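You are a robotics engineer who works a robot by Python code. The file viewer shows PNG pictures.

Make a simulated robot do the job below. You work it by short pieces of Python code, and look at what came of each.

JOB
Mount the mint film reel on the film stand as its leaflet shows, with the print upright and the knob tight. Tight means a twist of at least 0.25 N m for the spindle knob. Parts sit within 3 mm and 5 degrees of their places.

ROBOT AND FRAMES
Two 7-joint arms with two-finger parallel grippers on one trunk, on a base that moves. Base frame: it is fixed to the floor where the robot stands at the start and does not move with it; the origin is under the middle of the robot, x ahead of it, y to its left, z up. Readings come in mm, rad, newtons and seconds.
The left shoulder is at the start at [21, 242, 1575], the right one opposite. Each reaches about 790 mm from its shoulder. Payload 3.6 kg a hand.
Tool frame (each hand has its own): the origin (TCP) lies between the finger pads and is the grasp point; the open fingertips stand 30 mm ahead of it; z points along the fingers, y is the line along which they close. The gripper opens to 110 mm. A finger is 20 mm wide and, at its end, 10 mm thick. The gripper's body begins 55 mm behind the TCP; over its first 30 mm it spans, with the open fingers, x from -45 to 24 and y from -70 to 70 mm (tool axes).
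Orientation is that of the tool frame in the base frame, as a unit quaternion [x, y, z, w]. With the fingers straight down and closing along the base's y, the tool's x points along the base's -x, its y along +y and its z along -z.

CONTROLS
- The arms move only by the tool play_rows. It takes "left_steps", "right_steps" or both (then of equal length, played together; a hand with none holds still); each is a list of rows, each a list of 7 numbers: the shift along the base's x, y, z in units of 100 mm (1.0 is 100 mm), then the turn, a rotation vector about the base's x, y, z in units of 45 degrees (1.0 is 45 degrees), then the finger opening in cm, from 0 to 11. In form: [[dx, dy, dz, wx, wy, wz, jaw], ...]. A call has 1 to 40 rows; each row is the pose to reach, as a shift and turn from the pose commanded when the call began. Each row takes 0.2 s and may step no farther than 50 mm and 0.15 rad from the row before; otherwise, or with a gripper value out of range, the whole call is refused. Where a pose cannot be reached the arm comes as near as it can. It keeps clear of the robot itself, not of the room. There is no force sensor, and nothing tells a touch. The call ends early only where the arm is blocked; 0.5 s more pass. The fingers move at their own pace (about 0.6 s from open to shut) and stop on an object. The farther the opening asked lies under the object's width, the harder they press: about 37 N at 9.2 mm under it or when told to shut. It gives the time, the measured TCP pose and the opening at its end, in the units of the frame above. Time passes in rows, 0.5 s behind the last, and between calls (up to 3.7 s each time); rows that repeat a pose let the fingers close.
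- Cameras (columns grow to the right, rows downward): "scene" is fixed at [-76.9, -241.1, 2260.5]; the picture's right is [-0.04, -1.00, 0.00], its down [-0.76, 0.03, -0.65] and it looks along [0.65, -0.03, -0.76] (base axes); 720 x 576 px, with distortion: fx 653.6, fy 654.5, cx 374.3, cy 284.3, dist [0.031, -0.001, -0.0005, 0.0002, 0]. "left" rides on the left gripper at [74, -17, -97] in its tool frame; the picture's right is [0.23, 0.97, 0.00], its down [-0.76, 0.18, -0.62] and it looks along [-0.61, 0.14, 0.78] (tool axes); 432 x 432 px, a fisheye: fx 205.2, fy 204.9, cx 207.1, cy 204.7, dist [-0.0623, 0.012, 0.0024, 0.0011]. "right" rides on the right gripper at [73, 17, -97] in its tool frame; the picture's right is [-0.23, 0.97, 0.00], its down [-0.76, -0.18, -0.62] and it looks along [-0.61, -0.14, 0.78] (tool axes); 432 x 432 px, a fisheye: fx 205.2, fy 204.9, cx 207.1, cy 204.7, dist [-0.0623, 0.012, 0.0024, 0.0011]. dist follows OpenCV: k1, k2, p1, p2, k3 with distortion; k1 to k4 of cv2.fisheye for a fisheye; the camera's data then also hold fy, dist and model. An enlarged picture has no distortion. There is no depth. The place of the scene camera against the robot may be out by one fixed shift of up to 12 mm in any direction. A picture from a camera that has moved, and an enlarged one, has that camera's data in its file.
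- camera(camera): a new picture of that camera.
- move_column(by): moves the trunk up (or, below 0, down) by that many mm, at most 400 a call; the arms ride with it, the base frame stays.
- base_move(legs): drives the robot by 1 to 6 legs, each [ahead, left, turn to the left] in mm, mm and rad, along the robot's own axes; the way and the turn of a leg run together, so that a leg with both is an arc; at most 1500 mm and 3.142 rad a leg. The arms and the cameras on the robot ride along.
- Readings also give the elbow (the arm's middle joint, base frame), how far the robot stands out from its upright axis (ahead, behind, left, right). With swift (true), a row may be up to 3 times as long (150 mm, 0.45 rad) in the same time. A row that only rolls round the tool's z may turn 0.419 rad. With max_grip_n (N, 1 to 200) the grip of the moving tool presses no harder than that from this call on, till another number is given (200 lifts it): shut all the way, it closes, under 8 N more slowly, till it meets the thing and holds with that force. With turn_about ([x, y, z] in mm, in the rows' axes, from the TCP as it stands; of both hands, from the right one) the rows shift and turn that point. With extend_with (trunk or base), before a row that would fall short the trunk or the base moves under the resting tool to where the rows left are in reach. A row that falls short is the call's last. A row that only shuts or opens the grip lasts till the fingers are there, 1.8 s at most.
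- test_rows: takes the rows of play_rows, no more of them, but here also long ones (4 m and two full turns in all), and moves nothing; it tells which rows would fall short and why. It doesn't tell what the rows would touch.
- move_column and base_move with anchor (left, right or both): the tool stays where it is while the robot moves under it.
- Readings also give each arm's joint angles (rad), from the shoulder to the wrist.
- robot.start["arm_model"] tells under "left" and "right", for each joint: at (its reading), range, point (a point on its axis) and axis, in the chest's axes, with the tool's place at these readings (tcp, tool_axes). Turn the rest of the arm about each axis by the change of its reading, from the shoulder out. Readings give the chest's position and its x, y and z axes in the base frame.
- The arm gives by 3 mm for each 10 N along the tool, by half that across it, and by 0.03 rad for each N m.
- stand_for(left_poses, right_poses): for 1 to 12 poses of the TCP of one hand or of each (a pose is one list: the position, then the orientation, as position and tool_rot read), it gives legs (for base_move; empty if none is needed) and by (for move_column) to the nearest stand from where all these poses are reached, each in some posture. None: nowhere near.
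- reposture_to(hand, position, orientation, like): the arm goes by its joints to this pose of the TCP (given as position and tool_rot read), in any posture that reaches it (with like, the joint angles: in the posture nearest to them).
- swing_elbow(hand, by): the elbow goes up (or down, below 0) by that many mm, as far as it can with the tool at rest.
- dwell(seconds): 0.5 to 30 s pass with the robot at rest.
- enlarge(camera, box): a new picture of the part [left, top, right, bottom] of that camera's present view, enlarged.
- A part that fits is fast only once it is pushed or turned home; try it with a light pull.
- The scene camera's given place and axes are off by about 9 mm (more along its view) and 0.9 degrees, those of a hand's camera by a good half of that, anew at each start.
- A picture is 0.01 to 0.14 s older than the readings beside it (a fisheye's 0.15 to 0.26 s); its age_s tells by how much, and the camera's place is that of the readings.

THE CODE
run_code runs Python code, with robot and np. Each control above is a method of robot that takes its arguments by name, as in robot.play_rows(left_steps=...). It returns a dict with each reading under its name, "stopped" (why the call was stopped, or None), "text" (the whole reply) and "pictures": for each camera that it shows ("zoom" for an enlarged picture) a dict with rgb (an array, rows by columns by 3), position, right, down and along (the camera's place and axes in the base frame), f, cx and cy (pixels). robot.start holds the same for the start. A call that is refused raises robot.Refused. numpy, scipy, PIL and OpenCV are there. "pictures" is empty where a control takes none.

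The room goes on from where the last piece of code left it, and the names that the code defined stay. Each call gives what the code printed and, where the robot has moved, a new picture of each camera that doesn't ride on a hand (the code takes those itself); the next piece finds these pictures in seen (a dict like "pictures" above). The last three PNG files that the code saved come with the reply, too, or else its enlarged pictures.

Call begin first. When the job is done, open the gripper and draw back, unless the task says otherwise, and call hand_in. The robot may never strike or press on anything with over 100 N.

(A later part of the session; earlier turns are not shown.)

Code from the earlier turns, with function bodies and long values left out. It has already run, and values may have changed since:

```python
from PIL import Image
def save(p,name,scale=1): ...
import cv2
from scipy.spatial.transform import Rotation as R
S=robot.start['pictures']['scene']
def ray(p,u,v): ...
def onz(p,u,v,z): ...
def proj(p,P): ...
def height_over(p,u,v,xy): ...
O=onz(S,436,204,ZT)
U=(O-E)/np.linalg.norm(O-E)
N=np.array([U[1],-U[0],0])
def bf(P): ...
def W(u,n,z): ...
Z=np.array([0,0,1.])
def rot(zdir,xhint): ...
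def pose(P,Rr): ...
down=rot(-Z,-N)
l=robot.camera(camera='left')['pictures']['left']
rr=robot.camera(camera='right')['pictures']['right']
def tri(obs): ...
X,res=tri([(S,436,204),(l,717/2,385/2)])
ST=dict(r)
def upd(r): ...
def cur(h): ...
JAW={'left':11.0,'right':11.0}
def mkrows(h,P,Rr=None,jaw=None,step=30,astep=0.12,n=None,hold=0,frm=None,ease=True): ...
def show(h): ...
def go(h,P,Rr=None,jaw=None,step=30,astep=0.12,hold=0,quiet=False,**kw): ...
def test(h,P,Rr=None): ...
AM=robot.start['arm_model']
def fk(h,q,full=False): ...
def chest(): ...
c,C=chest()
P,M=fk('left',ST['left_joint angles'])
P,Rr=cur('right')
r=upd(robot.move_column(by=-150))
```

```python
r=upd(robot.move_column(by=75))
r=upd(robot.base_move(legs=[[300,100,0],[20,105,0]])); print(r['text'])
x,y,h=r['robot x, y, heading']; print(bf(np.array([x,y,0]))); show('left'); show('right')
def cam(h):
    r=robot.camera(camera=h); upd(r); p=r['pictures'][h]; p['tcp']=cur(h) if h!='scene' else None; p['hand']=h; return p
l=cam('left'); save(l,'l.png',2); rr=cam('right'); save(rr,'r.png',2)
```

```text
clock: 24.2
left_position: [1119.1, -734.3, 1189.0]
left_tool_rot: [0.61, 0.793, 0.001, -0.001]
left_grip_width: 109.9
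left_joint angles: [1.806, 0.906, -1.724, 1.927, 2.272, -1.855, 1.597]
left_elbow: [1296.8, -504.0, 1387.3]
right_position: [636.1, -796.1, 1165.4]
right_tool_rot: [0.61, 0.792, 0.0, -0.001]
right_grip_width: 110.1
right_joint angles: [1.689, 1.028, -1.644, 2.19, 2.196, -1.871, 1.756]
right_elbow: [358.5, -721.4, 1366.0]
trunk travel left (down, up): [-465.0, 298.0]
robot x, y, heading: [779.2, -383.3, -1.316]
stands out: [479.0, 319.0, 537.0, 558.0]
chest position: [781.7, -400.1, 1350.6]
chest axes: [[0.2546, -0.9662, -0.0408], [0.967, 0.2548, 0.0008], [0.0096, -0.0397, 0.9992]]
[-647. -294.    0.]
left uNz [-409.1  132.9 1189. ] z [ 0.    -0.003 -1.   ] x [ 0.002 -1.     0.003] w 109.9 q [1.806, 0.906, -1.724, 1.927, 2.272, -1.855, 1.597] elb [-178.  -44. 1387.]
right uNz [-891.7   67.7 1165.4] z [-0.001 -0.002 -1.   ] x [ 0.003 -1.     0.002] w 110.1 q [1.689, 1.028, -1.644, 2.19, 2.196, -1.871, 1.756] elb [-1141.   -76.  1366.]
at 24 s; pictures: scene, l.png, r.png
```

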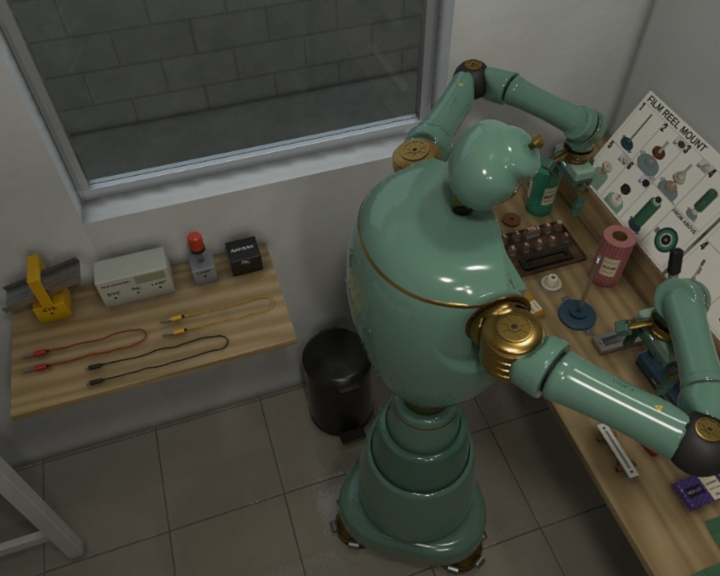

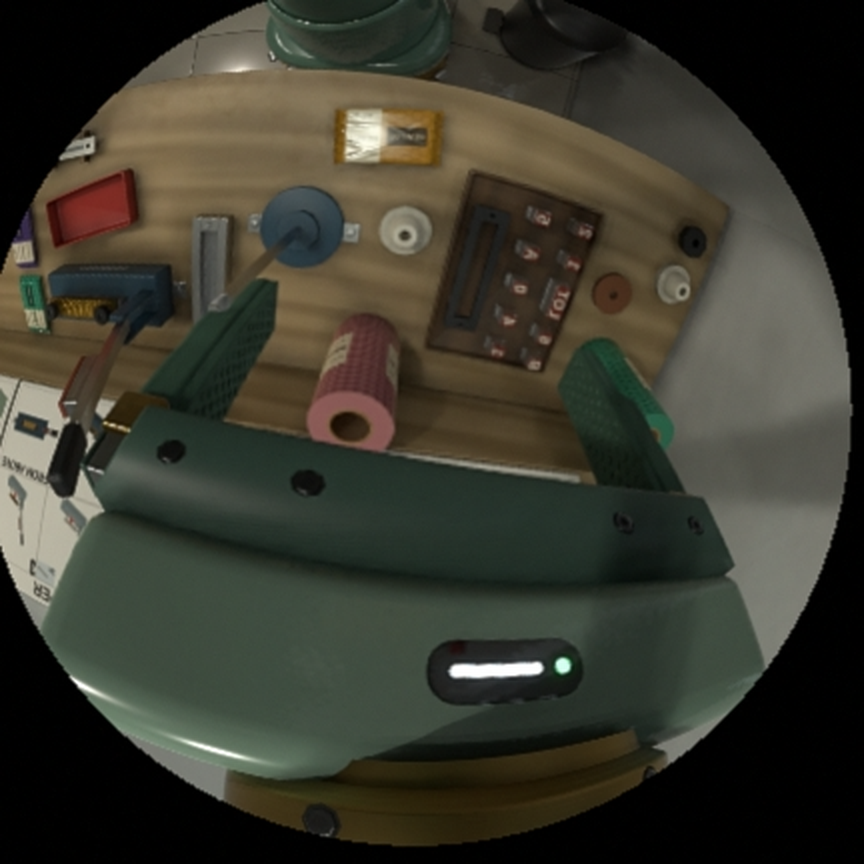

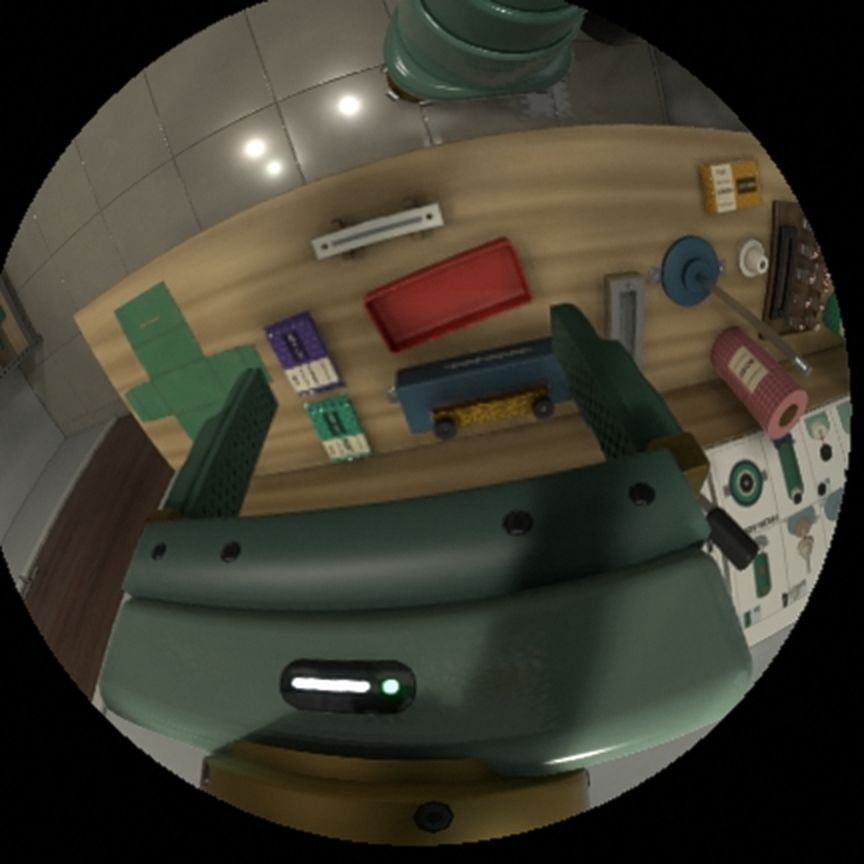

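```python
def zoom(h,box):
    r=robot.enlarge(camera=h,box=[float(b) for b in box]); upd(r); p=r['pictures']['zoom']; p['tcp']=cur(h) if h!='scene' else None; p['hand']=h; p['box']=box; return p
a=zoom('left',[115,60,235,180]); print({k:v for k,v in a.items() if k!='rgb'},a['rgb'].shape); print({k:v for k,v in l.items() if k!='rgb'}); save(a,'z1.png',2)
b=zoom('left',[280,95,370,185]); print({k:v for k,v in b.items() if k!='rgb'},b['rgb'].shape); save(b,'z2.png',2)
c=zoom('left',[175,90,230,145]); print({k:v for k,v in c.items() if k!='rgb'},c['rgb'].shape); save(c,'z3.png',2)
```

```text
{'position': array([1084.1, -667. , 1285.7]), 'right': array([0.884 , 0.4675, 0.0022]), 'down': array([ 0.3648, -0.6927,  0.6221]), 'along': array([ 0.2923, -0.5492, -0.783 ]), 'f': 490.9, 'cx': 329.7, 'cy': 491.7, 'age_s': 0.22, 'tcp': (array([1119.1, -734.3, 1189. ]), Rotation.from_matrix(array([[-2.56505064e-01,  9.66542818e-01, -3.65652265e-04],
                            [ 9.66538822e-01,  2.56505064e-01,  2.80333403e-03],
                            [ 2.80333403e-03,  3.65652265e-04, -9.99996004e-01]]))), 'hand': 'left', 'box': [115, 60, 235, 180]} (432, 432, 3)
{'position': array([1084.1, -667. , 1285.7]), 'right': array([0.884 , 0.4675, 0.0022]), 'down': array([ 0.3648, -0.6927,  0.6221]), 'along': array([ 0.2923, -0.5492, -0.783 ]), 'f': 205.2, 'cx': 207.1, 'cy': 204.7, 'fy': 204.9, 'dist': array([-0.0623,  0.012 ,  0.0024,  0.0011]), 'model': 'fisheye', 'age_s': 0.22, 'tcp': (array([1119.1, -734.3, 1189. ]), Rotation.from_matrix(array([[-2.56505064e-01,  9.66542818e-01, -3.65652265e-04],
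                            [ 9.66538822e-01,  2.56505064e-01,  2.80333403e-03],
                            [ 2.80333403e-03,  3.65652265e-04, -9.99996004e-01]]))), 'hand': 'left'}
{'position': array([1084.1, -667. , 1285.7]), 'right': array([0.884 , 0.4675, 0.0022]), 'down': array([ 0.3648, -0.6927,  0.6221]), 'along': array([ 0.2923, -0.5492, -0.783 ]), 'f': 464.7, 'cx': -174.6, 'cy': 444.0, 'age_s': 0.22, 'tcp': (array([1119.1, -734.3, 1189. ]), Rotation.from_matrix(array([[-2.56505064e-01,  9.66542818e-01, -3.65652265e-04],
                            [ 9.66538822e-01,  2.56505064e-01,  2.80333403e-03],
                            [ 2.80333403e-03,  3.65652265e-04, -9.99996004e-01]]))), 'hand': 'left', 'box': [280, 95, 370, 185]} (432, 432, 3)
{'position': array([1084.1, -667. , 1285.7]), 'right': array([0.884 , 0.4675, 0.0022]), 'down': array([ 0.3648, -0.6927,  0.6221]), 'along': array([ 0.2923, -0.5492, -0.783 ]), 'f': 1242.1, 'cx': 248.7, 'cy': 806.4, 'age_s': 0.22, 'tcp': (array([1119.1, -734.3, 1189. ]), Rotation.from_matrix(array([[-2.56505064e-01,  9.66542818e-01, -3.65652265e-04],
                            [ 9.66538822e-01,  2.56505064e-01,  2.80333403e-03],
                            [ 2.80333403e-03,  3.65652265e-04, -9.99996004e-01]]))), 'hand': 'left', 'box': [175, 90, 230, 145]} (432, 432, 3)
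at 24 s; pictures: z1.png, z2.png, z3.png
```

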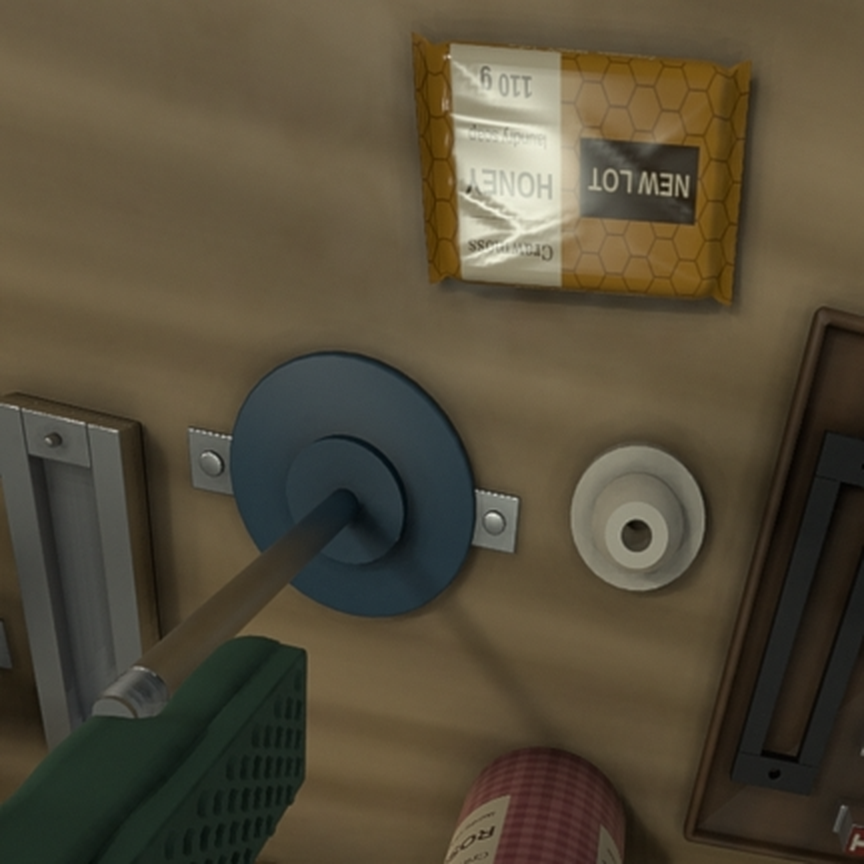

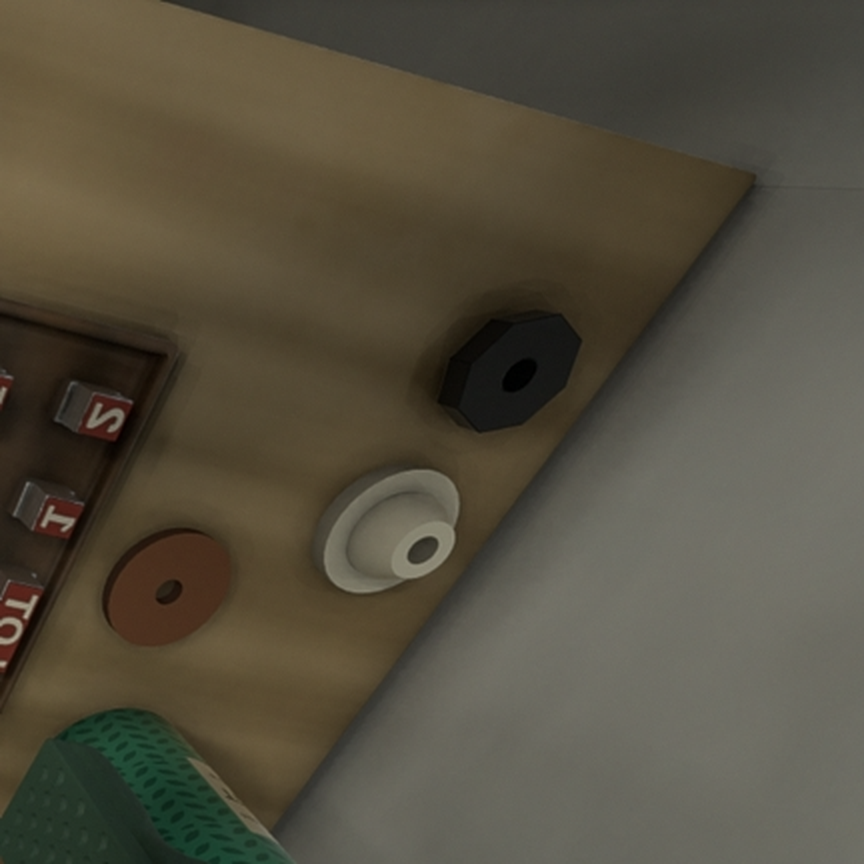

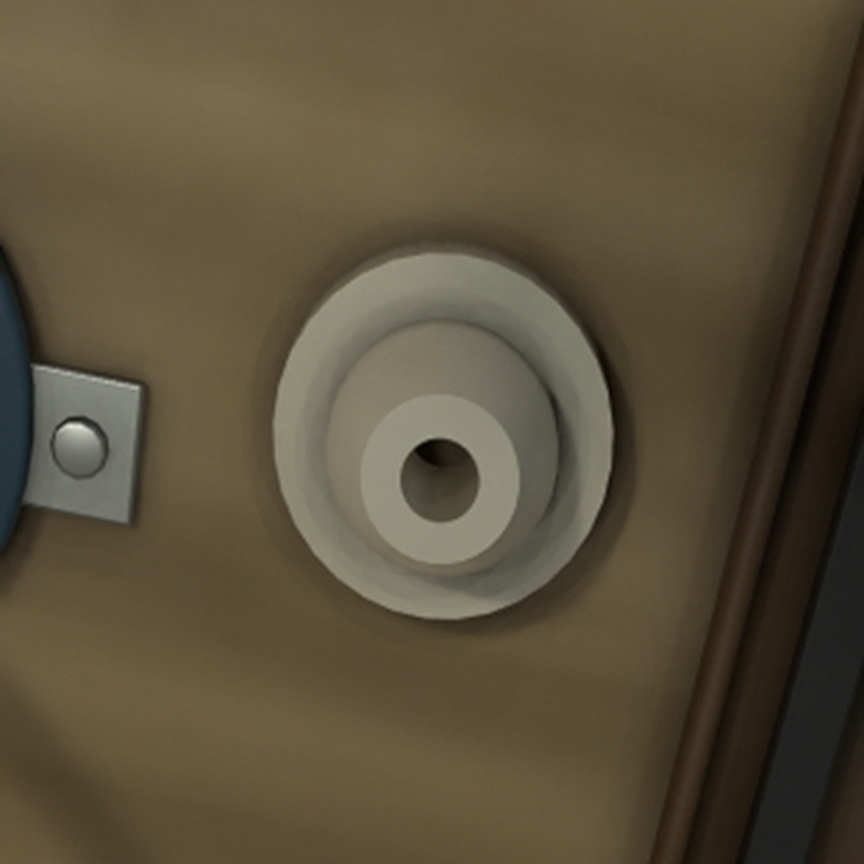

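```python
from scipy.optimize import least_squares
def ik(h,P,Rr,q0=None,cc=None,tries=20,seed=0,reg=1e-2):
    c,C=chest() if cc is None else cc
    Pt=C.T@(np.array(P)-c); Mt=C.T@Rr.as_matrix()
    lo=np.array(AM[h]['range'])[:,0]; hi=np.array(AM[h]['range'])[:,1]
    rng=np.random.default_rng(seed); sols=[]
    mid=(lo+hi)/2; half=(hi-lo)/2
    for k in range(tries if q0 is None else 1):
        qs=np.clip(q0,lo+1e-3,hi-1e-3) if q0 is not None else lo+(hi-lo)*rng.uniform(0.1,0.9,7)
        def f(q):
            p,M=fk(h,q); return np.r_[(p-Pt)/10,cv2.Rodrigues(M@Mt.T)[0].ravel()*30,reg*10*((q-mid)/half)**4]
        s=least_squares(f,qs,bounds=(lo,hi),max_nfev=60)
        if np.linalg.norm(s.fun[:6])<0.1:
            m=np.min(np.minimum(s.x-lo,hi-s.x))
            if not any(np.abs(s.x-o[1]).max()<0.3 for o in sols): sols.append((m,s.x))
    return sorted(sols,key=lambda a:-a[0])
def elbow(h,q,cc=None):
    c,C=chest() if cc is None else cc
    return bf(c+C@fk(h,q,True)[2][3])
def tilt(az,th,camup):
    # az: degrees from N toward U of the finger direction; th: tilt from vertical
    a=np.radians(az); t=np.radians(th); hdir=N*np.cos(a)+U*np.sin(a)
    z=hdir*np.sin(t)-Z*np.cos(t); xup=hdir*np.cos(t)+Z*np.sin(t)
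    return rot(z,xup if camup else -xup)
import time; t0=time.time()
for nm,P,Rr in [('washer up',W(-142,190,850),tilt(10,52,1)),('spindle top',W(-542,200,1090),tilt(0,52,1)),('spindle bot',W(-542,200,870),tilt(0,52,1)),('spindle top az-30',W(-542,200,1090),tilt(-30,52,1)),('spindle bot az-30',W(-542,200,870),tilt(-30,52,1))]:
    print(nm)
    for m,q in ik('left',P,Rr,tries=14)[:4]: print('  ',round(m,2),q.round(2),elbow('left',q))
print(time.time()-t0)
```

```text
washer up
   1.07 [ 0.52  0.97 -1.25  1.1  -0.58 -0.32 -0.89] [-166. -155. 1178.]
   1.07 [ 0.4   0.94 -1.01  1.1  -0.45 -0.26 -1.2 ] [-171. -170. 1164.]
   0.91 [ 0.21  0.82 -0.58  1.1   0.12 -0.21 -2.1 ] [-190. -194. 1133.]
   0.65 [ 0.9   0.97 -1.92  1.1  -0.65 -0.5  -0.35] [-166. -112. 1212.]
spindle top
   0.48 [ 0.79  0.51 -1.13  2.04  0.64 -1.83 -1.38] [-278.  -54. 1149.]
   0.48 [ 0.33  0.12 -0.56  2.04  2.37  1.75  0.02] [-386. -144. 1059.]
   0.36 [ 0.25 -0.04 -0.43  2.04  0.2  -1.68 -2.26] [-431. -167. 1051.]
spindle bot
   0.8 [ 0.76  0.4  -1.6   1.41  0.11 -1.21 -1.08] [-313.  -59. 1126.]
   0.76 [ 0.5   0.36 -1.19  1.41 -0.06 -1.12 -1.42] [-324. -113. 1084.]
   0.46 [ 0.15  0.06 -0.53  1.41 -0.29 -0.86 -2.1 ] [-404. -198. 1042.]
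   0.45 [ 0.27  0.21 -0.79  1.41  2.42  0.98  0.82] [-363. -167. 1053.]
spindle top az-30
   0.46 [ 0.5   0.53 -0.69  2.05  0.81 -1.34 -2.37] [-265. -113. 1111.]
   0.0 [ 0.22 -0.15 -0.1   2.05  2.86  1.68 -0.9 ] [-456. -174. 1052.]
spindle bot az-30
   0.27 [ 0.09 -0.13 -0.03  1.42  0.67 -0.83  2.6 ] [-448. -213. 1043.]
   0.25 [ 1.02  0.52 -1.97  1.42  2.61  0.62  1.69] [-277.  -26. 1182.]
   0.25 [ 0.3   0.37 -0.76  1.42  0.4  -0.56 -2.76] [-312. -160. 1068.]
6.655807018280029
at 24 s; pictures: none, as the robot has not moved
```

```python
FE={'coneA':(W(-417,193,862),42),'coneB':(W(-56,148,862),42),'washer':(W(-142,198,843),42),'knob':(W(-56,79,853),36),'rose':(W(-435,353,1000),58),'mint':(W(-117,303,1003),58),'tip':(W(-542,208,1068),25),'base':(W(-542,208,850),85)}
def zoomat(h,p,P,rad,minpx=30):
    uv=proj(p,P)[0]; dist=np.linalg.norm(np.array(P)-p['position'])
    s=max(rad/dist*p['f'],minpx/2)
    Wd,Hd=p['rgb'].shape[1],p['rgb'].shape[0]
    box=[max(uv[0]-s,0),max(uv[1]-s,0),min(uv[0]+s,Wd),min(uv[1]+s,Hd)]
    return zoom(h,[round(b) for b in box])
VIEWS=[]
def capture(h,names=None):
    p=cam(h); v={'full':p,'hand':h,'z':{},'st':dict(ST)}
    for nme in (names or FE):
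        P,rad=FE[nme]
        d=P-p['position']; d/=np.linalg.norm(d)
        if d@p['along']<np.cos(np.radians(52)): continue
        uv=proj(p,P)[0]
        if uv[1]>245: continue
        try: v['z'][nme]=zoomat(h,p,P,rad)
        except robot.Refused as e: print(nme,e)
    VIEWS.append(v); print(len(VIEWS)-1,list(v['z'])); return v
def sheet(pics,name,cols=4,size=300,labels=None):
    from PIL import ImageDraw
    rows=(len(pics)+cols-1)//cols; im=Image.new('RGB',(cols*size,rows*size))
    for i,p in enumerate(pics):
        a=Image.fromarray(np.asarray(p['rgb'] if isinstance(p,dict) else p).astype('uint8')); s=size/max(a.size); a=a.resize((int(a.width*s),int(a.height*s)),Image.LANCZOS)
        if labels: ImageDraw.Draw(a).text((3,3),str(labels[i]),fill=(255,255,0))
        im.paste(a,((i%cols)*size,(i//cols)*size))
    im.save(name)
def yawed(deg,base=None): return R.from_rotvec(Z*np.radians(deg))*(down if base is None else base)
capture('left')
plan=[(W(-330,200,1120),yawed(0)),(W(-270,170,1060),yawed(35)),(W(-250,150,1000),yawed(-30)),(W(-200,170,1080),tilt(40,20,0))]
for P,Rr in plan:
    t=test('left',P,Rr); print(t)
    if 'short' in t and 'no row' not in t.lower() and 'none' not in t.lower(): print('?'); break
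    go('left',P,Rr); capture('left')
sheet([v['full'] for v in VIEWS],'s.png',cols=3,size=432)
```

```text
0 ['coneA', 'coneB', 'washer', 'knob', 'rose', 'mint', 'tip', 'base']
every row is in reach
left uNz [-328.8  200.1 1119.3] z [-0.001 -0.004 -1.   ] x [ 0.005 -1.     0.004] w 109.9 q [1.597, 0.918, -1.679, 1.571, 2.105, -1.749, 1.192] elb [-178.  -43. 1346.]
1 ['coneA', 'coneB', 'washer', 'knob', 'rose', 'mint', 'base']
every row is in reach
left uNz [-270.6  168.7 1061. ] z [ 0.003  0.007 -1.   ] x [-0.576 -0.818 -0.007] w 109.9 q [1.504, 1.07, -1.742, 1.616, 1.957, -1.555, 1.635] elb [-144.  -82. 1326.]
2 ['coneA', 'coneB', 'washer', 'knob']
every row is in reach
left uNz [-249.3  152.2  998.6] z [ 0.003  0.003 -1.   ] x [ 0.504 -0.864 -0.001] w 109.9 q [1.318, 1.094, -1.684, 1.574, 1.827, -1.419, 0.4] elb [-145.  -96. 1300.]
3 ['coneA', 'coneB', 'washer', 'base']
every row is in reach
left uNz [-199.4  169.7 1082.2] z [ 0.218  0.264 -0.94 ] x [-0.608 -0.716 -0.342] w 109.9 q [1.424, 1.257, -1.63, 1.791, 1.548, -1.492, 1.78] elb [-119. -135. 1326.]
4 ['coneB', 'washer', 'knob', 'mint']
at 32 s; pictures: scene, s.png
```

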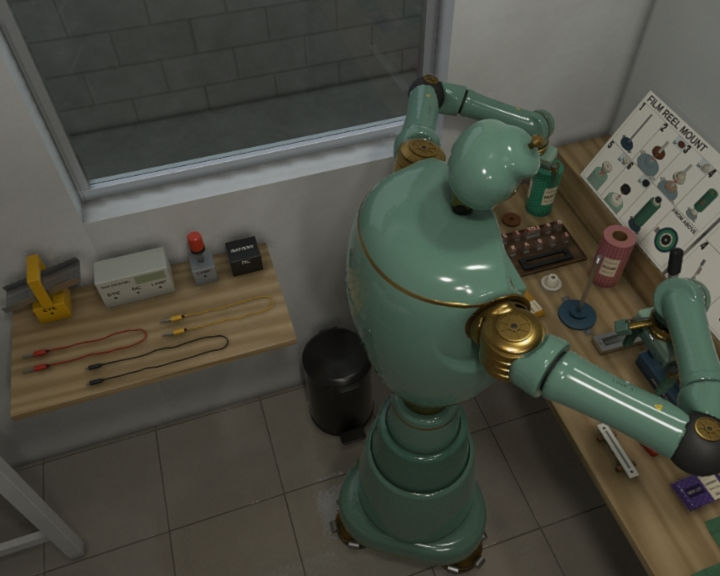

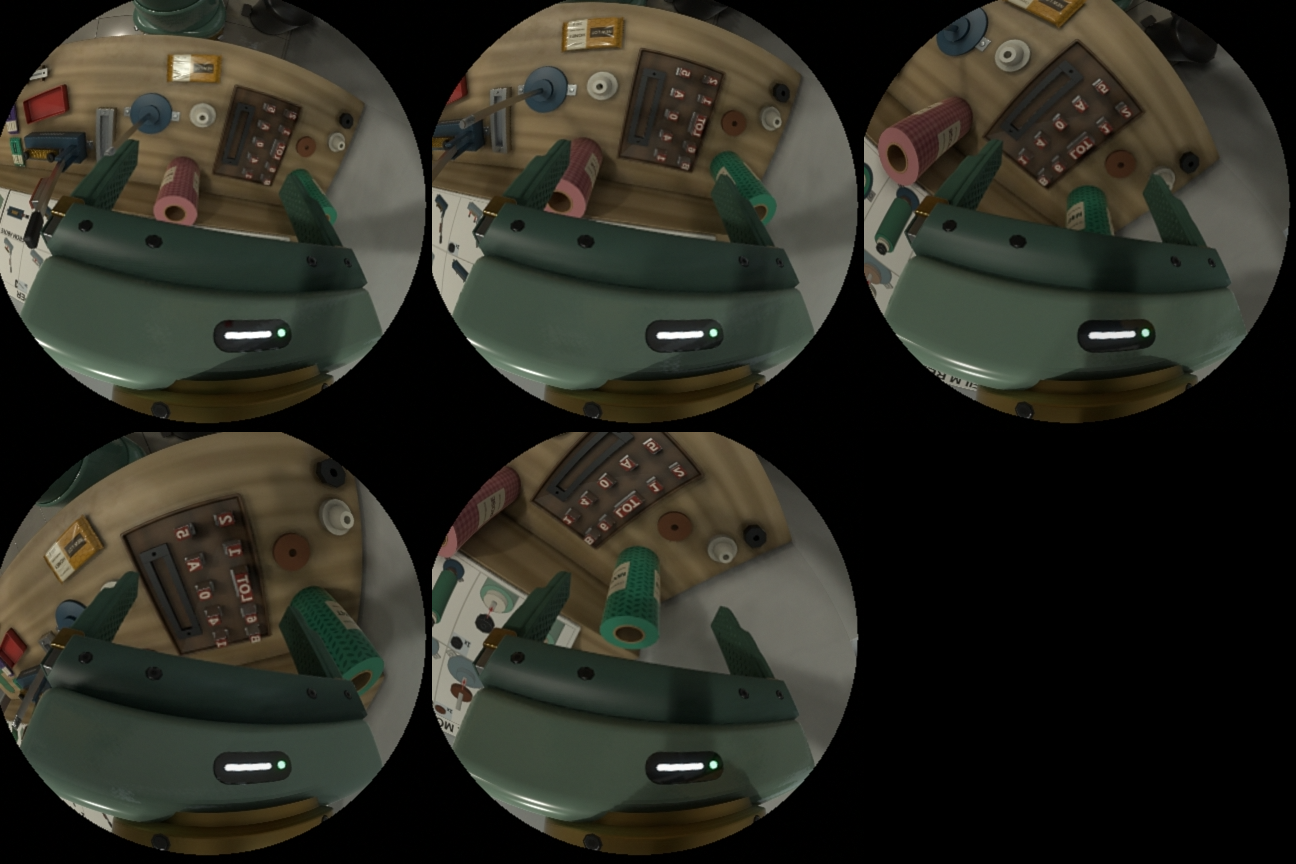

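```python
def gochk(h,P,Rr=None,**kw):
    t=test(h,P,Rr)
    if not t.startswith('every row'): print('NOT MOVED:',t); raise RuntimeError('unreachable')
    return go(h,P,Rr,**kw)
plan=[(W(-330,120,1080),yawed(-10)),(W(-300,130,1040),yawed(-75)),(W(-330,130,1050),yawed(-130)),(W(-330,120,1060),R.from_rotvec(Z*np.radians(0))*tilt(0,25,1)),(W(-330,120,1020),tilt(0,50,1))]
for P,Rr in plan:
    gochk('left',P,Rr); capture('left')
sheet([v['full'] for v in VIEWS[5:]],'s.png',cols=3,size=432)
```

```text
left uNz [-330.5  118.8 1079.1] z [ 0.002 -0.004 -1.   ] x [ 0.174 -0.985  0.004] w 109.9 q [1.466, 1.105, -1.658, 1.92, 1.937, -1.669, 1.164] elb [-141.  -93. 1325.]
5 ['coneA', 'coneB', 'washer', 'knob', 'base']
left uNz [-299.9  130.8 1039.2] z [-0.006 -0.004 -1.   ] x [ 0.966 -0.259 -0.005] w 109.9 q [1.318, 1.112, -1.585, 1.794, 1.855, -1.587, -0.131] elb [-140. -101. 1303.]
6 ['coneA', 'washer', 'base']
left uNz [-330.3  130.  1050.7] z [ 0.  0. -1.] x [0.767 0.642 0.   ] w 109.9 q [1.286, 1.065, -1.51, 1.845, 1.862, -1.676, -0.96] elb [-145.  -87. 1296.]
7 ['coneA', 'base']
left uNz [-330.6  119.6 1060.9] z [-0.001  0.429 -0.904] x [-0.002  0.904  0.429] w 109.9 q [1.131, 1.267, -1.463, 2.19, 1.23, -1.335, -1.691] elb [-117. -145. 1299.]
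8 ['coneA', 'coneB', 'washer', 'knob', 'base']
left uNz [-328.8  120.5 1018.7] z [-0.002  0.763 -0.646] x [0.002 0.646 0.763] w 109.9 q [0.813, 1.283, -1.497, 2.21, 0.26, -1.082, -1.278] elb [-117. -173. 1270.]
9 ['coneA', 'coneB', 'washer', 'knob', 'rose', 'base']
at 42 s; pictures: scene, s.png
```

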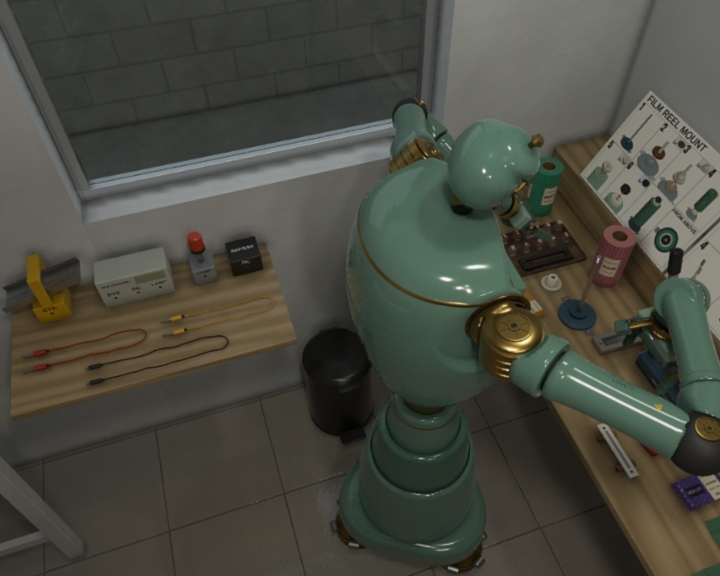

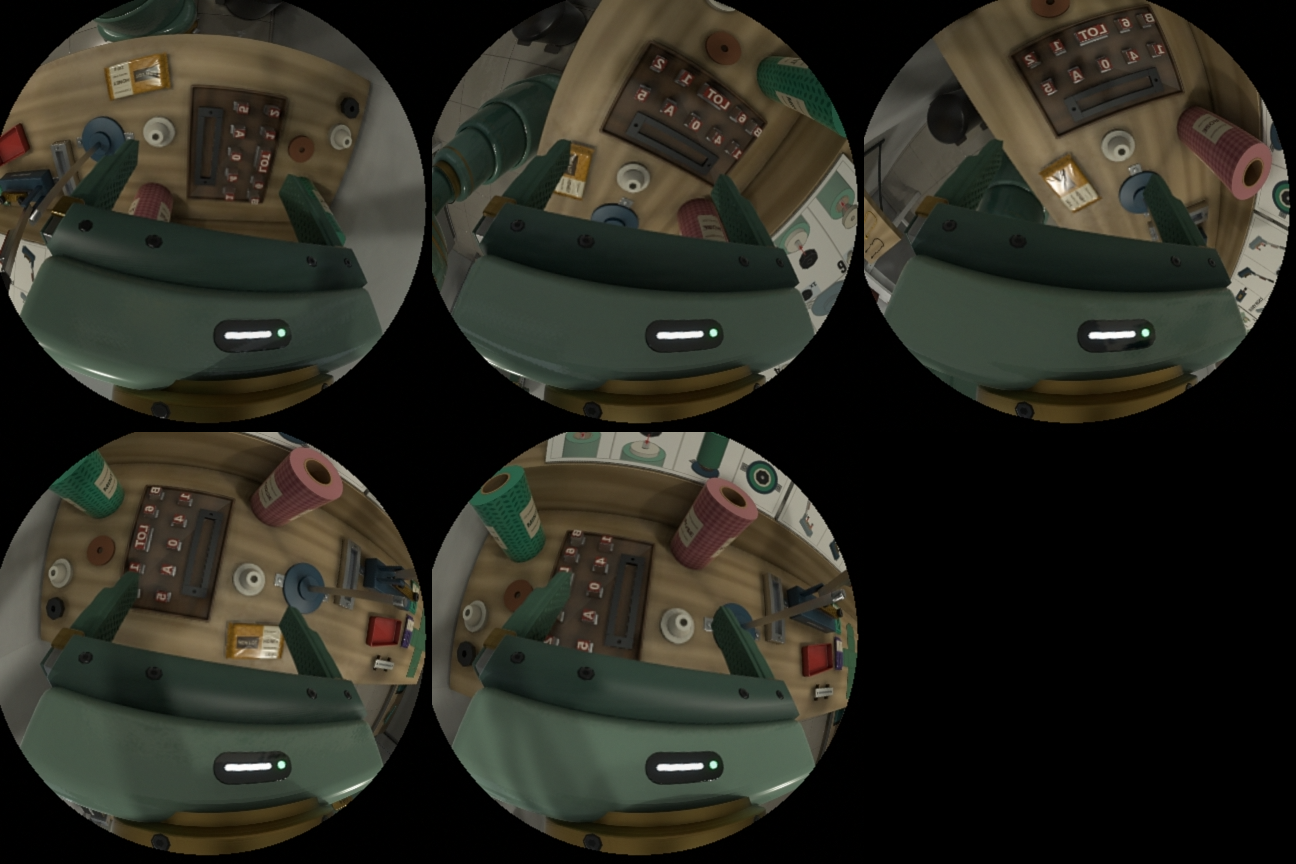

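```python
plan=[(W(-400,150,950),tilt(-10,50,1)),(W(-400,130,1060),tilt(-25,55,1)),(W(-480,120,1130),tilt(-15,55,1)),(W(-300,130,1020),tilt(15,50,1)),(W(-170,130,950),tilt(25,50,1))]
for P,Rr in plan:
    gochk('left',P,Rr); capture('left')
def rectify(p,C,half=40,res=0.25):
    n=int(2*half/res); g=(np.arange(n)-(n-1)/2)*res
    uu,nn=np.meshgrid(-g,-g)   # image right = -U, image up = +N
    Pts=np.array(C)+uu[...,None]*U+nn[...,None]*N
    uv=proj(p,Pts.reshape(-1,3)).reshape(n,n,2).astype('float32')
    return cv2.remap(np.asarray(p['rgb']).astype('uint8'),uv[...,0],uv[...,1],cv2.INTER_CUBIC)
pics=[];labs=[]
for nme in ('coneA','washer'):
    for i,v in enumerate(VIEWS):
        if nme in v['z']: pics.append(rectify(v['z'][nme],FE[nme][0])); labs.append(f'{nme}{i}')
sheet(pics,'s.png',cols=7,size=200,labels=labs)
sheet([v['full'] for v in VIEWS[10:]],'s2.png',cols=3,size=432)
```

```text
left uNz [-401.1  150.5  951.1] z [-0.13   0.753 -0.646] x [-0.11   0.636  0.764] w 109.9 q [0.813, 1.005, -1.588, 1.955, 0.115, -0.965, -1.332] elb [-160. -124. 1212.]
10 ['coneA', 'base']
left uNz [-400.6  127.9 1058.1] z [-0.355  0.74  -0.571] x [-0.244  0.516  0.821] w 109.9 q [1.002, 1.29, -1.609, 2.238, 0.185, -0.686, -1.648] elb [-119. -161. 1285.]
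11 ['coneA', 'washer', 'rose', 'tip', 'base']
left uNz [-479.9  121.3 1130.8] z [-0.21   0.793 -0.572] x [-0.149  0.553  0.82 ] w 109.9 q [1.119, 1.018, -1.527, 2.466, 0.607, -1.48, -1.339] elb [-159.  -95. 1263.]
12 ['coneA', 'washer', 'rose', 'tip', 'base']
left uNz [-298.8  130.6 1020. ] z [ 0.198  0.739 -0.643] x [0.165 0.622 0.766] w 109.9 q [0.876, 1.241, -1.538, 2.18, 0.391, -1.351, -1.037] elb [-120. -161. 1264.]
13 ['coneA', 'coneB', 'washer', 'knob', 'rose', 'base']
left uNz [-171.   129.7  951.4] z [ 0.325  0.694 -0.642] x [0.275 0.58  0.766] w 109.9 q [0.803, 1.297, -1.599, 1.815, 0.159, -0.998, -0.901] elb [-116. -181. 1268.]
14 ['coneB', 'washer', 'knob']
at 50 s; pictures: scene, s.png, s2.png
```

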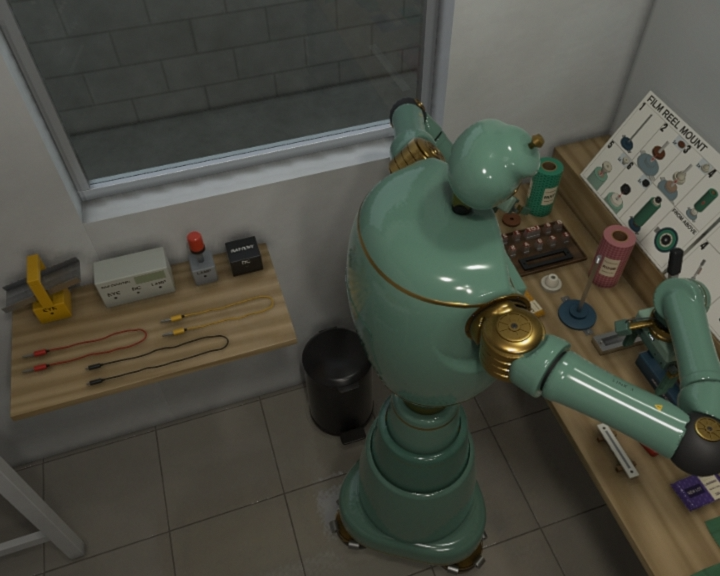

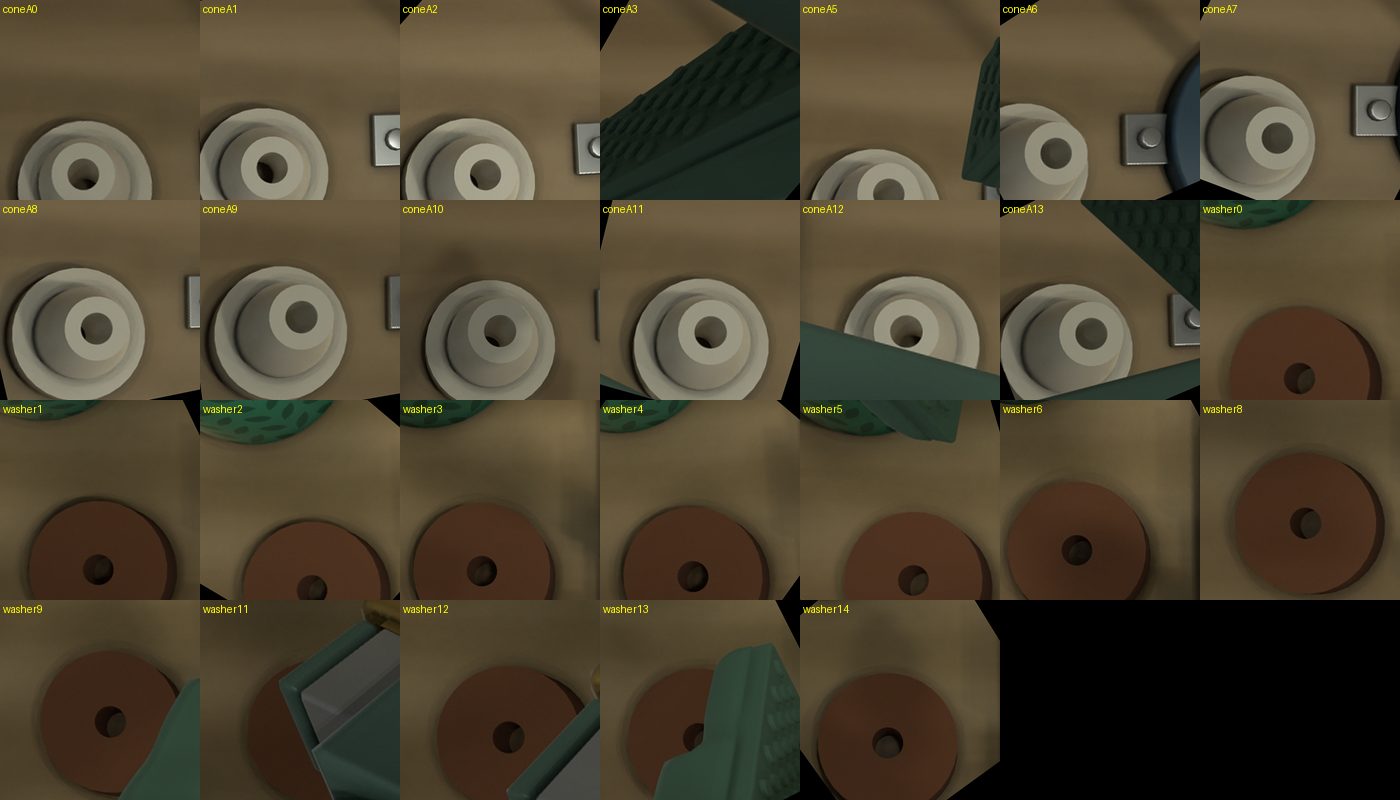

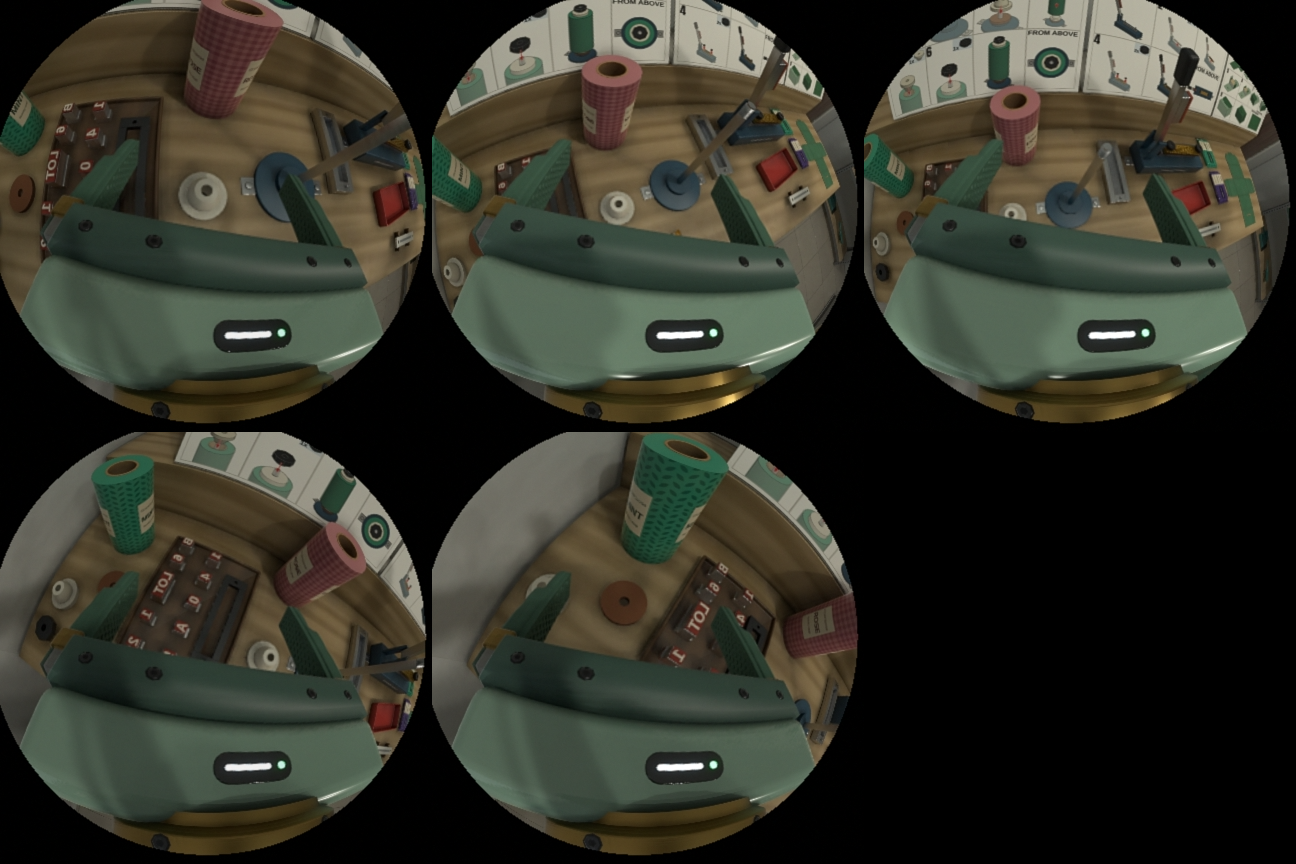

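```python
from scipy.ndimage import map_coordinates, gaussian_filter, gaussian_filter1d
from PIL import ImageDraw
def edgepts(p,C,r,e1=None,e2=None,w=1.5,sign=0,nang=72,arc=None,res=0.05,sm=0.7):
    e1=U if e1 is None else e1; e2=N if e2 is None else e2
    im=gaussian_filter(np.asarray(p['rgb']).astype(float),(sm,sm,0))
    ang=np.linspace(0,2*np.pi,nang,endpoint=False) if arc is None else np.radians(np.linspace(arc[0],arc[1],nang))
    rs=np.arange(r-w,r+w+1e-6,res)
    dirs=np.cos(ang)[:,None]*e1+np.sin(ang)[:,None]*e2
    Pts=np.array(C)+dirs[:,None,:]*rs[None,:,None]
    uv=proj(p,Pts.reshape(-1,3)).reshape(len(ang),len(rs),2)
    prof=np.stack([map_coordinates(im[...,k],[uv[...,1],uv[...,0]],order=3,mode='nearest') for k in range(3)],-1)
    g=np.gradient(prof,axis=1)/res
    s=np.linalg.norm(g,axis=2) if sign==0 else sign*g.mean(2)
    out=[]
    for i in range(len(ang)):
        k=np.argmax(s[i]); q=uv[i,k]
        if k in (0,len(rs)-1) or not(2<q[0]<im.shape[1]-3 and 2<q[1]<im.shape[0]-3): continue
        out.append((q[0],q[1],s[i,k],ang[i],rs[k]))
    return np.array(out)
def fitcirc(p,C,r,e1=None,e2=None,ws=(2.0,1.0,0.7),sign=0,arc=None,fixr=False):
    e1=U if e1 is None else e1; e2=N if e2 is None else e2
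    C=np.array(C,float)
    for w in ws:
        e=edgepts(p,C,r,e1,e2,w,sign,arc=arc)
        if len(e)<8: return None
        xy=np.stack([np.cos(e[:,3])*e[:,4],np.sin(e[:,3])*e[:,4]],1)
        s=least_squares(lambda x:np.hypot(xy[:,0]-x[0],xy[:,1]-x[1])-(r if fixr else x[2]),[0,0,r],loss='cauchy',f_scale=0.12*w)
        C=C+e1*s.x[0]+e2*s.x[1]
        if not fixr: r=s.x[2]
    good=np.abs(s.fun)<0.2
    return dict(C=C,r=r,uv=proj(p,C)[0],n=int(good.sum()),rms=float(np.sqrt(np.mean(s.fun[good]**2))) if good.any() else 9,pts=e[good,:2])
init={'coneA':{0:(83,174),1:(72,168),2:(85,174),5:(88,194),6:(56,153),7:(77,138),8:(96,128),9:(101,117),10:(100,131),11:(110,132),12:(106,131),13:(91,133)},
'washer':{0:(99,178),1:(98,169),2:(112,190),3:(82,171),4:(93,176),5:(113,180),6:(77,150),8:(105,123),9:(110,121),12:(108,137),14:(88,142)}}
OBS=[]
for nme in init:
    for i,(x,y) in init[nme].items():
        C=FE[nme][0]-U*(x-100)*0.4-N*(y-100)*0.4
        f=fitcirc(VIEWS[i]['z'][nme],C,6.3,sign=1)
        if f: print(nme,i,round(f['r'],2),f['n'],round(f['rms'],3)); OBS.append((nme,i,VIEWS[i]['z'][nme],f['uv'])) if f['n']>30 else None
def camR(p): return np.stack([p['right'],p['down'],p['along']],1)
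def corrected(p,x):
    q=dict(p); M=camR(p); M2=M@cv2.Rodrigues(np.array(x[3:6],float))[0]
    q['position']=np.array(p['position'])+M@np.array(x[:3]); q['right'],q['down'],q['along']=M2.T; return q
def solve(OBS,verbose=True):
    names=sorted({o[0] for o in OBS})
    def f(x):
        res=[]
        for nme,i,p,uv in OBS:
            q=corrected(p,x[:6]); o,d=ray(q,*uv); X=x[6+3*names.index(nme):][:3]; v=X-o; res+=list(v-d*(v@d))
        return np.r_[res,x[:3]/20,x[3:6]/0.04]
    s=least_squares(f,np.r_[np.zeros(6),np.concatenate([FE[n][0] for n in names])],x_scale=np.r_[1,1,1,.003,.003,.003,np.ones(3*len(names))])
    if verbose:
        print('cam',s.x[:3].round(2),np.degrees(s.x[3:6]).round(2))
        for k,nme in enumerate(names): X=s.x[6+3*k:][:3]; print(nme,np.round([(X-O)@U,(X-O)@N,X[2]],1))
        B=np.stack([U,N,Z])
        for k,o in enumerate(OBS): print(o[0],o[1],(B@s.fun[3*k:3*k+3]).round(2))
    return s,names
s,names=solve(OBS)
```

```text
coneA 0 6.3 72 0.033
coneA 1 6.21 72 0.026
coneA 2 6.21 72 0.024
coneA 5 6.25 72 0.031
coneA 6 6.24 72 0.03
coneA 7 6.26 72 0.026
coneA 8 6.36 72 0.026
coneA 9 6.45 72 0.047
coneA 10 6.42 72 0.019
coneA 11 6.46 72 0.029
coneA 12 6.47 72 0.034
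coneA 13 6.39 72 0.022
washer 0 6.25 72 0.055
washer 1 6.12 72 0.039
washer 2 6.1 72 0.04
washer 3 6.08 72 0.021
washer 4 6.17 72 0.032
washer 5 6.12 72 0.047
washer 6 6.1 72 0.026
washer 8 6.27 72 0.032
washer 9 6.26 72 0.06
washer 12 6.37 72 0.029
washer 14 6.22 72 0.027
cam [-7.3   7.88 -3.13] [-0.27  0.49 -0.46]
coneA [-414.6  172.7  858.5]
washer [-135.9  176.2  833.5]
coneA 0 [-0.88 -0.75 -0.22]
coneA 1 [-2.13 -2.43  0.06]
coneA 2 [-0.65 -1.82 -0.11]
coneA 5 [5.96 6.09 0.78]
coneA 6 [-0.77 -0.91  0.21]
coneA 7 [ 0.82  1.21 -0.35]
coneA 8 [-0.35 -1.07 -0.01]
coneA 9 [ 0.41 -4.49 -1.65]
coneA 10 [-2.57  0.15  0.53]
coneA 11 [-0.16  0.15  0.07]
coneA 12 [-0.29  1.94  0.42]
coneA 13 [0.62 1.94 0.29]
washer 0 [-1.55  1.09 -0.74]
washer 1 [ 0.26 -0.93  0.04]
washer 2 [-0.11  5.05  0.63]
washer 3 [-0.32 -1.42 -0.63]
washer 4 [-3.19 -0.61 -1.6 ]
washer 5 [ 4.83 -0.99  2.4 ]
washer 6 [-1.48 -1.62 -0.95]
washer 8 [-1.3  -2.49 -0.95]
washer 9 [ 2.4  -3.97  0.08]
washer 12 [0.   3.39 0.75]
washer 14 [0.45 2.51 0.98]
at 50 s; pictures: none, as the robot has not moved
```

```python
old=VIEWS[14]['z']['washer']
def rep(p):
    f=fitcirc(p,FE['washer'][0]-U*(88-100)*0.4-N*(142-100)*0.4,6.3,sign=1)
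    print(ST['clock'],p['position'],p['along'],p['right'],p['age_s'],((f['uv']-[p['cx'],p['cy']])/p['f']*1000).round(2),np.round([(f['C']-O)@U,(f['C']-O)@N],2))
rep(old)
rep(zoom('left',old['box']))
upd(robot.dwell(seconds=1.0)); rep(zoom('left',old['box']))
upd(robot.dwell(seconds=1.0)); rep(zoom('left',old['box']))
P0,R0=cur('left')
for k in range(2):
    go('left',P0+Z*60-N*30,R0); go('left',P0,R0); rep(zoom('left',old['box'])); upd(robot.dwell(seconds=0.5)); rep(zoom('left',old['box'])); upd(robot.dwell(seconds=1)); rep(zoom('left',old['box']))
```

```text
50.0 [1345.3 -636.6 1069.5] [ 0.026  -0.2527 -0.9672] [-0.6514 -0.7382  0.1753] 0.236 [ -72.12 -174.1 ] [-137.07  180.83]
50.0 [1345.3 -636.6 1069.5] [ 0.026  -0.2527 -0.9672] [-0.6514 -0.7382  0.1753] 0.236 [ -72.14 -174.11] [-137.07  180.83]
51.0 [1345.2 -636.9 1069.6] [ 0.026  -0.2525 -0.9672] [-0.6515 -0.7382  0.1751] 0.241 [ -73.71 -175.52] [-136.72  181.14]
52.0 [1345.2 -636.8 1069.5] [ 0.026  -0.2524 -0.9672] [-0.6515 -0.7382  0.1751] 0.246 [ -73.77 -175.6 ] [-136.7  181. ]
left uNz [-170.3   97.8 1011.5] z [ 0.323  0.693 -0.644] x [0.275 0.582 0.765] w 109.9 q [0.831, 1.485, -1.564, 2.063, 0.255, -1.065, -0.96] elb [ -97. -216. 1311.]
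left uNz [-170.5  130.2  950.7] z [ 0.323  0.693 -0.644] x [0.275 0.582 0.765] w 109.9 q [0.782, 1.293, -1.571, 1.812, 0.162, -0.998, -0.913] elb [-114. -180. 1267.]
54.1 [1344.9 -638.9 1068.3] [ 0.0248 -0.2528 -0.9672] [-0.6513 -0.738   0.1762] 0.239 [ -76.73 -171.38] [-138.01  181.23]
54.6 [1344.2 -639.7 1069.3] [ 0.0247 -0.2529 -0.9672] [-0.6497 -0.7394  0.1767] 0.251 [ -78.44 -171.93] [-138.33  181.98]
55.6 [1344.3 -639.6 1069.4] [ 0.025  -0.2529 -0.9672] [-0.6496 -0.7395  0.1766] 0.223 [ -78.46 -171.53] [-138.21  181.86]
left uNz [-169.8   99.5 1011.5] z [ 0.323  0.693 -0.644] x [0.275 0.582 0.765] w 109.9 q [0.806, 1.487, -1.536, 2.065, 0.258, -1.065, -0.965] elb [ -99. -217. 1313.]
left uNz [-172.6  128.4  951.5] z [ 0.323  0.696 -0.641] x [0.274 0.58  0.767] w 109.9 q [0.834, 1.302, -1.632, 1.829, 0.166, -1.009, -0.894] elb [-116. -180. 1272.]
57.7 [1342.4 -637.2 1070.3] [ 0.0237 -0.2542 -0.9669] [-0.651 -0.738  0.178] 0.223 [ -76.87 -176.5 ] [-139.3   180.95]
58.2 [1342.4 -637.3 1070.3] [ 0.0232 -0.2537 -0.967 ] [-0.6509 -0.7381  0.1779] 0.235 [ -76.69 -179.  ] [-139.08  181.42]
59.2 [1342.5 -637.4 1070.3] [ 0.0233 -0.2536 -0.9671] [-0.6509 -0.7381  0.1778] 0.24 [ -76.02 -178.93] [-139.13  181.61]
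at 59 s; pictures: scene, 162_zoom.png, 164_zoom.png, 166_zoom.png
```

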